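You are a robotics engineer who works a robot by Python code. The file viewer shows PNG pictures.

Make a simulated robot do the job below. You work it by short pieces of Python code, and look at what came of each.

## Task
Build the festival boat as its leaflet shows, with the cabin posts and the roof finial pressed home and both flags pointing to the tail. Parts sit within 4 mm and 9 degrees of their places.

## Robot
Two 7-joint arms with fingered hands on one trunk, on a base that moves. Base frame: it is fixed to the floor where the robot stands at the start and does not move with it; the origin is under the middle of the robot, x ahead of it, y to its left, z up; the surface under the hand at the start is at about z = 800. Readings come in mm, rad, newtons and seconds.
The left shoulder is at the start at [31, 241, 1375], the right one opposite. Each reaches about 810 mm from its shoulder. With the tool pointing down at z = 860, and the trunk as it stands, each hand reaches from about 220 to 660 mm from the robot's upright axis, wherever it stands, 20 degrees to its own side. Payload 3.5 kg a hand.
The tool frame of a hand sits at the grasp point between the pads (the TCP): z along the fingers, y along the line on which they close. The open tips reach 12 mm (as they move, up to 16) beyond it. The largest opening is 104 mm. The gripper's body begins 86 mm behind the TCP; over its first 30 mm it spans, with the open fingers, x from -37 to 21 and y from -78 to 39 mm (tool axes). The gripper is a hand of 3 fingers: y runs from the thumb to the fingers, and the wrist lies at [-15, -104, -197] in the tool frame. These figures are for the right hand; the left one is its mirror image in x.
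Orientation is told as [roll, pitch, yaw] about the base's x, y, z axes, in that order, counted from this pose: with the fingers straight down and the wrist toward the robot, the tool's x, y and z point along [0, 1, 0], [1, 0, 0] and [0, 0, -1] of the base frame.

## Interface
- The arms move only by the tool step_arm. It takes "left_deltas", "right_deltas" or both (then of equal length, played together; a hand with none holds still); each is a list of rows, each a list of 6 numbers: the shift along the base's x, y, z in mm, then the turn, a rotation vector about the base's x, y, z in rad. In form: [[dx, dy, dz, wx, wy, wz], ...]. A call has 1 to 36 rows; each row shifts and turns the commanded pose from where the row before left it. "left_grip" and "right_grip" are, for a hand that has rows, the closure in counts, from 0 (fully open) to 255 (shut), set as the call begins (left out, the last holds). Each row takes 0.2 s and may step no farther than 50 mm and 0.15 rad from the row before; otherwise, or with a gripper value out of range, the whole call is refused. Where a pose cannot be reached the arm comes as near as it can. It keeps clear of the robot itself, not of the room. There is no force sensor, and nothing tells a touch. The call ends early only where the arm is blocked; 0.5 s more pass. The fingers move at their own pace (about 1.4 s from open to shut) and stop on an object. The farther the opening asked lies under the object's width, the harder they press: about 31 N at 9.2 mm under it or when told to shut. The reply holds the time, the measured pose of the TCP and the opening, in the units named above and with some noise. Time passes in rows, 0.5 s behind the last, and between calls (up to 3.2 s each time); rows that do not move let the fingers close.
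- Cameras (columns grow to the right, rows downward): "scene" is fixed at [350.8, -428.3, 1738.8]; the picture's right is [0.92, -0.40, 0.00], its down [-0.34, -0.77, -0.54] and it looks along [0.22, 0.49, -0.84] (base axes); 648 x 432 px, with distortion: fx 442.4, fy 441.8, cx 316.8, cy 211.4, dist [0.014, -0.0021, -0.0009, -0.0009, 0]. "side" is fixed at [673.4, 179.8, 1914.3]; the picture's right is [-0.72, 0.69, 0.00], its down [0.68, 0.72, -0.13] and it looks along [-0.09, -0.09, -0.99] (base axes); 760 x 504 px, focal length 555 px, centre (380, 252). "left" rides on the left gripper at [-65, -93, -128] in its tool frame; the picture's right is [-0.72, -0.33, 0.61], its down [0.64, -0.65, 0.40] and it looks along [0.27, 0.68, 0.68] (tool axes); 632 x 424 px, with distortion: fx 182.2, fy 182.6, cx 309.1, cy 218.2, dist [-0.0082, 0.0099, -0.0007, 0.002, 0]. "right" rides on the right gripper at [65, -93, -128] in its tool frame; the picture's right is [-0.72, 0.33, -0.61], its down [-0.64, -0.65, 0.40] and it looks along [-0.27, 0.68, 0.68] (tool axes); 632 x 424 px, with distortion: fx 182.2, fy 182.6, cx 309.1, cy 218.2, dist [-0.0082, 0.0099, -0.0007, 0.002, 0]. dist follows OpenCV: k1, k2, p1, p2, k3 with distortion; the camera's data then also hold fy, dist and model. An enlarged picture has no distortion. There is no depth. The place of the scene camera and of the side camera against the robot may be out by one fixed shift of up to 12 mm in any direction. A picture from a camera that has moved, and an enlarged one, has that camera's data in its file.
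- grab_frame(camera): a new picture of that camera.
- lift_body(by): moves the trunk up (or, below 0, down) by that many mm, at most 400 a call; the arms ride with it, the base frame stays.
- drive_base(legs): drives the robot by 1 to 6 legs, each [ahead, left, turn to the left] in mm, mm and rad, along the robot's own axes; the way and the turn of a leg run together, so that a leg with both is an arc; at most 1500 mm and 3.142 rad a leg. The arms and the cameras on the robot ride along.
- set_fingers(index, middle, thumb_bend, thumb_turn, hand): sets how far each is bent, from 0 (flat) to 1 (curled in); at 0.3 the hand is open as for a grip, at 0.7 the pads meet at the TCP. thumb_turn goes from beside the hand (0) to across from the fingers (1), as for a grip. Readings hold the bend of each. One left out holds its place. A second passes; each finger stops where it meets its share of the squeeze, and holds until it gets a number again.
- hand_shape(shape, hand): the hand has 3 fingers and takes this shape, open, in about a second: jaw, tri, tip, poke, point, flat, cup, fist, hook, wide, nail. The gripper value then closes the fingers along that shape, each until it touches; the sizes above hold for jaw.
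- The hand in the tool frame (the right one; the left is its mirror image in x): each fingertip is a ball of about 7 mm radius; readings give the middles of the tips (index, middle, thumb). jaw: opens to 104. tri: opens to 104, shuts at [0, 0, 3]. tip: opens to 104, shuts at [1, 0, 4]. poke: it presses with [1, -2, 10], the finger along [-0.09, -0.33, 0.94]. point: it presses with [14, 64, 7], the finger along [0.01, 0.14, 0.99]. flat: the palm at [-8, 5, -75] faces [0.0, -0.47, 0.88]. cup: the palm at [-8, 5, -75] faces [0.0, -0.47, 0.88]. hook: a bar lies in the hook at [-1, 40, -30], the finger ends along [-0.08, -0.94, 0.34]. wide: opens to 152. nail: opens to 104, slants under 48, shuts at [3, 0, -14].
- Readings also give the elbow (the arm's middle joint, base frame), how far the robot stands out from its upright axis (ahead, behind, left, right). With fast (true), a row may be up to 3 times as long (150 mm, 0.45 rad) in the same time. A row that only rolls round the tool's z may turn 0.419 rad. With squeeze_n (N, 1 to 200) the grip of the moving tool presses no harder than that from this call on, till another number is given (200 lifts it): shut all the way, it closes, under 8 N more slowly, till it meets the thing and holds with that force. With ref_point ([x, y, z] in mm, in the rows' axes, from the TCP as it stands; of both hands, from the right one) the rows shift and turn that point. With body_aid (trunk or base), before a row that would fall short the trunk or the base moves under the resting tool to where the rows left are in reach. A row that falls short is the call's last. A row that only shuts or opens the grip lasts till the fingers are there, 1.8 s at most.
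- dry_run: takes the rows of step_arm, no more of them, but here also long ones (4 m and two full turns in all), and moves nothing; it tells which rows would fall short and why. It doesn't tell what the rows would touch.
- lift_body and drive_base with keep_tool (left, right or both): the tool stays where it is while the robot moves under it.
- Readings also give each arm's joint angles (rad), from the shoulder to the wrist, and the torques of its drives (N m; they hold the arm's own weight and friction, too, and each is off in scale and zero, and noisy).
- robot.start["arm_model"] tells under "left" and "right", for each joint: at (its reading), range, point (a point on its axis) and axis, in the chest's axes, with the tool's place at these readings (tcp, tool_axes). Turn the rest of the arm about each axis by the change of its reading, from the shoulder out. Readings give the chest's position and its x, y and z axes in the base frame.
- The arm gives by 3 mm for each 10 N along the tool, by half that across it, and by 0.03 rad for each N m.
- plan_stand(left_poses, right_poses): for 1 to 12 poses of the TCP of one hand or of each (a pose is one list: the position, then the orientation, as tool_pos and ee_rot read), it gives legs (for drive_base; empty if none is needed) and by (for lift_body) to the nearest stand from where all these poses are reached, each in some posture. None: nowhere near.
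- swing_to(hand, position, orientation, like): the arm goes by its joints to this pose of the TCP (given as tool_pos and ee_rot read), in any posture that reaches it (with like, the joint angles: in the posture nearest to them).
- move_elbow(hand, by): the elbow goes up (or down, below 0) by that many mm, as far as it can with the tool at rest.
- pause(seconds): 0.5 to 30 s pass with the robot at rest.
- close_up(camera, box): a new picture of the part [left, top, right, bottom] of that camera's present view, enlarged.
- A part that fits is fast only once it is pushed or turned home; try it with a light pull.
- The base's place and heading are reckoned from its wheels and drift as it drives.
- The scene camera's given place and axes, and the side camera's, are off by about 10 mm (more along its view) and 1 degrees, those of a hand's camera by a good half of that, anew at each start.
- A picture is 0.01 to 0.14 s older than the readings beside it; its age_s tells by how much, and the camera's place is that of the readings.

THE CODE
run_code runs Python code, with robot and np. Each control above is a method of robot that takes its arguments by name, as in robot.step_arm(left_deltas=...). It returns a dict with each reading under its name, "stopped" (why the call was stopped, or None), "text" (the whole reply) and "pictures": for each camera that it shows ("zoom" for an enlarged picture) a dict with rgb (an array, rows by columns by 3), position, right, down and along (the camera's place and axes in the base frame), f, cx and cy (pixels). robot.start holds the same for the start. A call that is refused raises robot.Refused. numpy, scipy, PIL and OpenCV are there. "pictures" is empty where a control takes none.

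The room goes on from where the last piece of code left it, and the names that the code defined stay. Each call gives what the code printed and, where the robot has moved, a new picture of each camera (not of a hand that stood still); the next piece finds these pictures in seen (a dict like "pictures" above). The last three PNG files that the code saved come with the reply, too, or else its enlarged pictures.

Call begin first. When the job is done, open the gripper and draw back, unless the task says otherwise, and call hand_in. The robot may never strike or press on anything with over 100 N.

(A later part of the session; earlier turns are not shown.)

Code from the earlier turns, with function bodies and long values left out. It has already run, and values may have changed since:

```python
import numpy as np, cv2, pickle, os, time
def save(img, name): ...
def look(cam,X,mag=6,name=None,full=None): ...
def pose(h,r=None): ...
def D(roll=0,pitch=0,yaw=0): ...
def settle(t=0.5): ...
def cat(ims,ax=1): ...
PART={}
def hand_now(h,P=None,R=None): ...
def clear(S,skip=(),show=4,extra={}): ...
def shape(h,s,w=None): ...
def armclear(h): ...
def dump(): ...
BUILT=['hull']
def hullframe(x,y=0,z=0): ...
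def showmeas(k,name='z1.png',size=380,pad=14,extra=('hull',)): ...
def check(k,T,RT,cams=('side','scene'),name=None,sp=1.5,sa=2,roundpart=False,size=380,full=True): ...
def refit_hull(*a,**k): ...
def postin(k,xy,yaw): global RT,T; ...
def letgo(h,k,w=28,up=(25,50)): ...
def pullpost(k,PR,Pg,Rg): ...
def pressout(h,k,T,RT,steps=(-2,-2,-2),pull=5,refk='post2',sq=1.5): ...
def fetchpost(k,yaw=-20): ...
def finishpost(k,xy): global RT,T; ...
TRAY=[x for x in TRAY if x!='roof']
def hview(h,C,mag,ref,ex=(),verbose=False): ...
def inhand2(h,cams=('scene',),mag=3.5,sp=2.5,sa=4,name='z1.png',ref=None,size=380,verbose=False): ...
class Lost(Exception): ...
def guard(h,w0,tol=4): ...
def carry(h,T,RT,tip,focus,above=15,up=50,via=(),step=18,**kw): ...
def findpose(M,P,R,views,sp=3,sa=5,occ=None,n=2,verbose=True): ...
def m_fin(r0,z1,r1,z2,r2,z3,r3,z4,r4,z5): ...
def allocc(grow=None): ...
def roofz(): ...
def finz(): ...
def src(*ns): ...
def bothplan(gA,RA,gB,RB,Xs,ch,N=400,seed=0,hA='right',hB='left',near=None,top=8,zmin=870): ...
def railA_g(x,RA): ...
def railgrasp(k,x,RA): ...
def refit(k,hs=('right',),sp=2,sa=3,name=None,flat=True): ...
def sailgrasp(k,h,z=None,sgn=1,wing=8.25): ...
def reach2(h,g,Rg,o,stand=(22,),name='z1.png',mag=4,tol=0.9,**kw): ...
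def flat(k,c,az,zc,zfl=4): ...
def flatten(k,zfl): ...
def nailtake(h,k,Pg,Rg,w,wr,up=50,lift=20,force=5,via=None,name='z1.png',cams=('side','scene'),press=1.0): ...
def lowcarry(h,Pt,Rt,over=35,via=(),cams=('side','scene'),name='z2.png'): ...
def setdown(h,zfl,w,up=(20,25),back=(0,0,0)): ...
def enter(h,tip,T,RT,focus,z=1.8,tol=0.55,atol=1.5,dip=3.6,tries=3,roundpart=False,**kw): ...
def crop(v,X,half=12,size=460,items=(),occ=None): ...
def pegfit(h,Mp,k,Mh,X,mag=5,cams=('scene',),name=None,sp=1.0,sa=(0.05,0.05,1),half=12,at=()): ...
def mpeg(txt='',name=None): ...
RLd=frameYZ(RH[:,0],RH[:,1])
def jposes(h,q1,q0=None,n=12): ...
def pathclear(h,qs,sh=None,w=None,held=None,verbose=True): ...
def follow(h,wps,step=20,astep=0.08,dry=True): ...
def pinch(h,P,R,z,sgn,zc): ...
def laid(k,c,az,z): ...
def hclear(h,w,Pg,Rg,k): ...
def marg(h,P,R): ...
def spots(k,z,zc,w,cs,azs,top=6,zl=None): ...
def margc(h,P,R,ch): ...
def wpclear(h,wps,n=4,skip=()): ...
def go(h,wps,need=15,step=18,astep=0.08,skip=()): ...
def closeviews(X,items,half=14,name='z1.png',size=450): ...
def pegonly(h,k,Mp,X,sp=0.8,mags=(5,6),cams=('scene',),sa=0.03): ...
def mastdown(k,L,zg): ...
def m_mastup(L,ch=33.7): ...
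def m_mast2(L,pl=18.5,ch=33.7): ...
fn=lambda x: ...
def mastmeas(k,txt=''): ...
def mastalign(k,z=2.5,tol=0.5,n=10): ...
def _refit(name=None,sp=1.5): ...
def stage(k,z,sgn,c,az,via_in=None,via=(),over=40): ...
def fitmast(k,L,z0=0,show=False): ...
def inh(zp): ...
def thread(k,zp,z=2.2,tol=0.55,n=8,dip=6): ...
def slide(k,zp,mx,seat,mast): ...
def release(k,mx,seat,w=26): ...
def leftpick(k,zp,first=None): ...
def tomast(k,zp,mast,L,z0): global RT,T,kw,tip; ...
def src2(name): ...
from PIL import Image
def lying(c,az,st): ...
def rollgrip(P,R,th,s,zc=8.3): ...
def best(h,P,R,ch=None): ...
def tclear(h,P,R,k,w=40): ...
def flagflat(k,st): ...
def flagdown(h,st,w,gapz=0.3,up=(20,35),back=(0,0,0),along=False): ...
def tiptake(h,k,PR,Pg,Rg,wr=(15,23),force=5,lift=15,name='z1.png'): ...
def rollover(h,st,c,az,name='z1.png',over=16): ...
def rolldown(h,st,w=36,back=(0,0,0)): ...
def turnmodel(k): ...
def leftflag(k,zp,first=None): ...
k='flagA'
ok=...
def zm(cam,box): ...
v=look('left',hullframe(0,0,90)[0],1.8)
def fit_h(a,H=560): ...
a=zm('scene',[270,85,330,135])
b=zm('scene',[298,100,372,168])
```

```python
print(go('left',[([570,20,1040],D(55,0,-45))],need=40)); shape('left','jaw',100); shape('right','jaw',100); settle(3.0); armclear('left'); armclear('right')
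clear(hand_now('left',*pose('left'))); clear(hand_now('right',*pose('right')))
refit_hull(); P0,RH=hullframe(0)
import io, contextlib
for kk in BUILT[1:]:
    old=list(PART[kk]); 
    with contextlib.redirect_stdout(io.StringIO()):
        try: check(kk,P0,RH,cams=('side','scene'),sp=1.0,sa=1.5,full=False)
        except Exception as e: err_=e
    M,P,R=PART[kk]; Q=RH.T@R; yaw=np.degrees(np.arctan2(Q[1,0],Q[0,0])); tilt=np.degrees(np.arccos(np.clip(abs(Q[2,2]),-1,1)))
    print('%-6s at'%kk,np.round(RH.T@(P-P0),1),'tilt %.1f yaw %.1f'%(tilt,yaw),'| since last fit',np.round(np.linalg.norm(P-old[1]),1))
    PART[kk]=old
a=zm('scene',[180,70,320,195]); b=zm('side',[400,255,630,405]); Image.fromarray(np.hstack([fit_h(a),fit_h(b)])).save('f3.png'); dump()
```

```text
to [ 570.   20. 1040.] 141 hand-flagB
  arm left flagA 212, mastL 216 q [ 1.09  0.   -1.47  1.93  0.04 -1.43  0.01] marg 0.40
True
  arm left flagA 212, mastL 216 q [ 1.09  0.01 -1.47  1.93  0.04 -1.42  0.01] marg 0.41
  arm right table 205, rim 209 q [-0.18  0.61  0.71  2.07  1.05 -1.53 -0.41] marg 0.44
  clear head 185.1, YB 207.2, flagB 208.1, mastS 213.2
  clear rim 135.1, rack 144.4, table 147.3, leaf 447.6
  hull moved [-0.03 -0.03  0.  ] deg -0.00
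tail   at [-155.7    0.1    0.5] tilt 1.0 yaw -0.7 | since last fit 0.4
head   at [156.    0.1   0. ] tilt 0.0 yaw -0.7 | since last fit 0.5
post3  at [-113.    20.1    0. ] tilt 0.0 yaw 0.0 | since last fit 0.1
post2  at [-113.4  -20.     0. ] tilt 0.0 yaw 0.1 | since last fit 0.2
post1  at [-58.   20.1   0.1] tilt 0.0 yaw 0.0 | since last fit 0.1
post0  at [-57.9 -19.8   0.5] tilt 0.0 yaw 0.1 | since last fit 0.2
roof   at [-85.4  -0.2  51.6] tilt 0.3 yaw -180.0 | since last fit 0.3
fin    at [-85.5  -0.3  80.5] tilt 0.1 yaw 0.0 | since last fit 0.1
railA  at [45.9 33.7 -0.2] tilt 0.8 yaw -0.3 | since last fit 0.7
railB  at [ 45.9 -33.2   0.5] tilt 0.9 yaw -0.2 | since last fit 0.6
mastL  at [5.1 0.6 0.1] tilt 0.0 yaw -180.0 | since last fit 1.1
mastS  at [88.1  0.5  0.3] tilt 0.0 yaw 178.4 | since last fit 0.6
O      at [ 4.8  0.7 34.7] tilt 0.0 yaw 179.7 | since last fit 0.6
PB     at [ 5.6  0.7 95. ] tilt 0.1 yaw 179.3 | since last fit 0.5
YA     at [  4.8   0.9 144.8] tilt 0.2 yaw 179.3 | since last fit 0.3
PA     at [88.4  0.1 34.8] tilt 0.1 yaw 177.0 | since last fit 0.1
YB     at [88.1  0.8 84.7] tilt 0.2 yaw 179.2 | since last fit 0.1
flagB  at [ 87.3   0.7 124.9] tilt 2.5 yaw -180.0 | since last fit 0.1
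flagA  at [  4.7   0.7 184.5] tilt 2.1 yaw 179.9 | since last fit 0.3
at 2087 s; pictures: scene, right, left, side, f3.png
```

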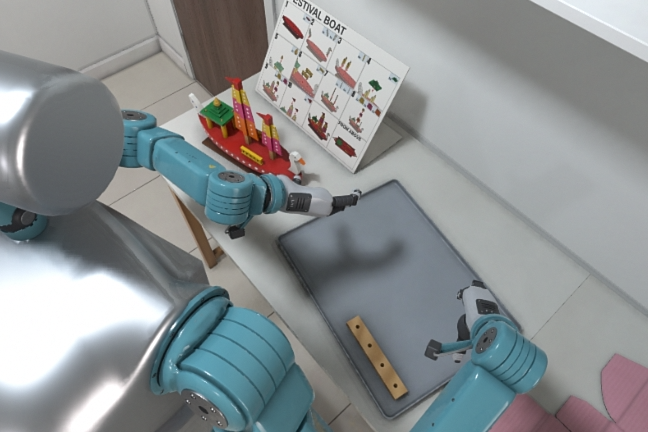

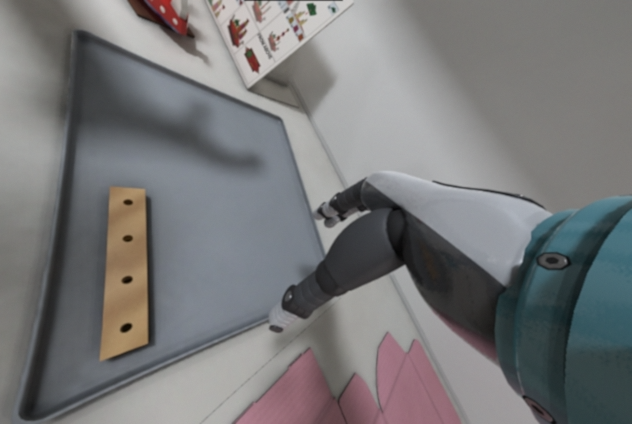

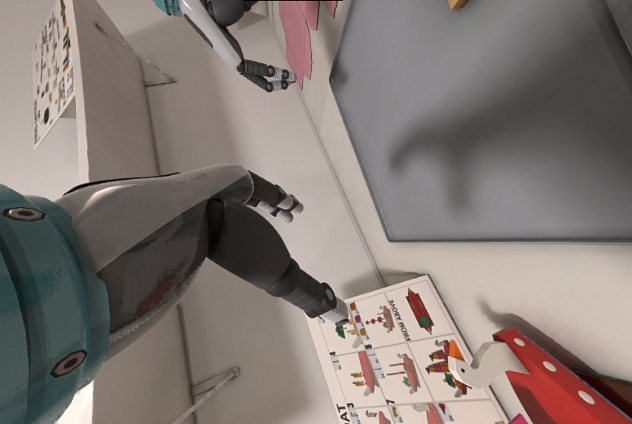

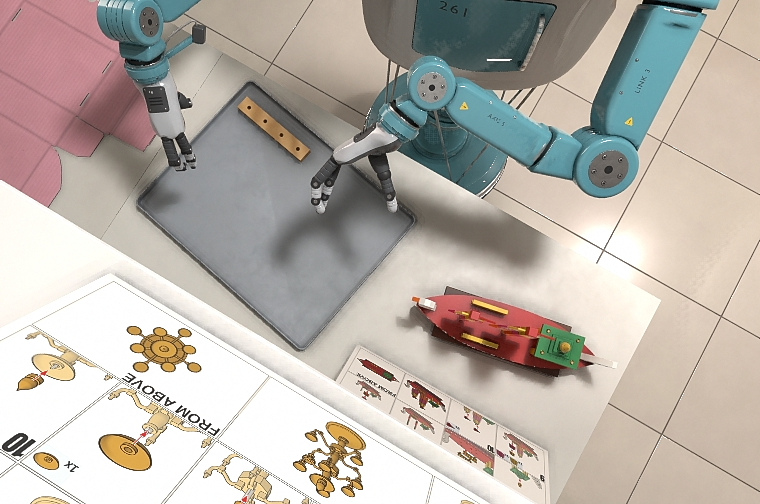

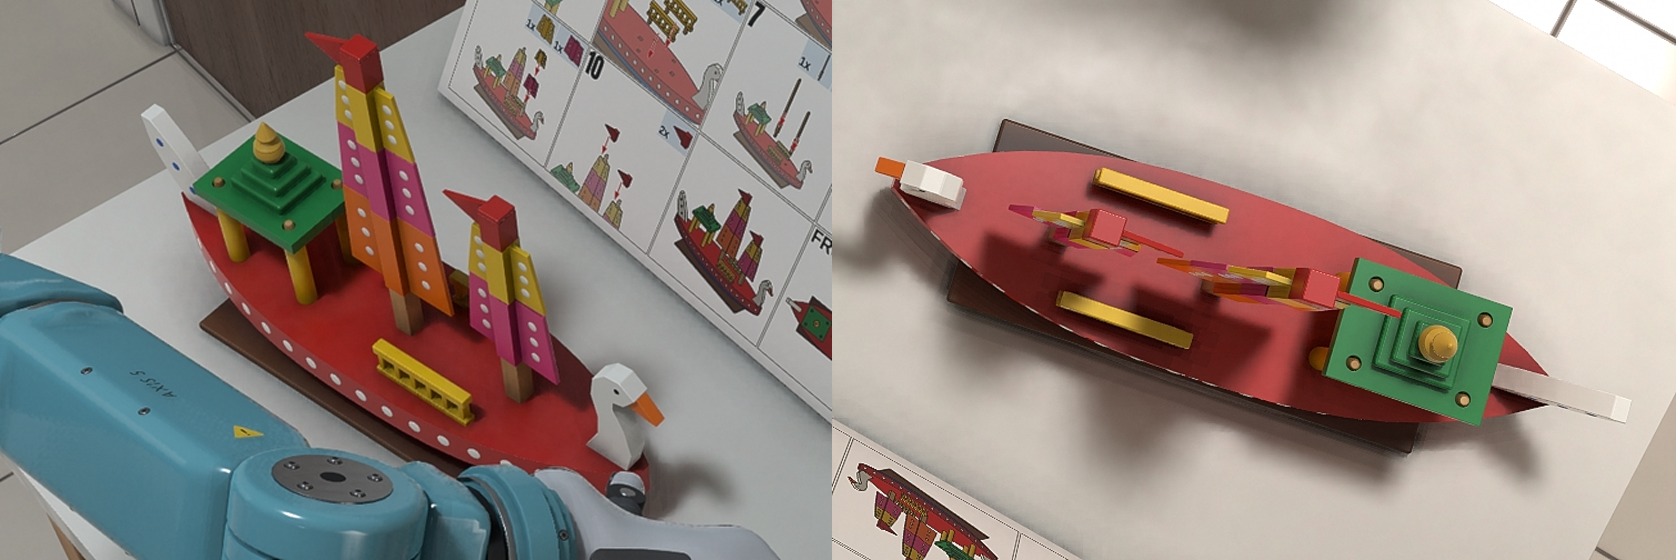

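Request:
hand_in()

```text
Handed in.
```

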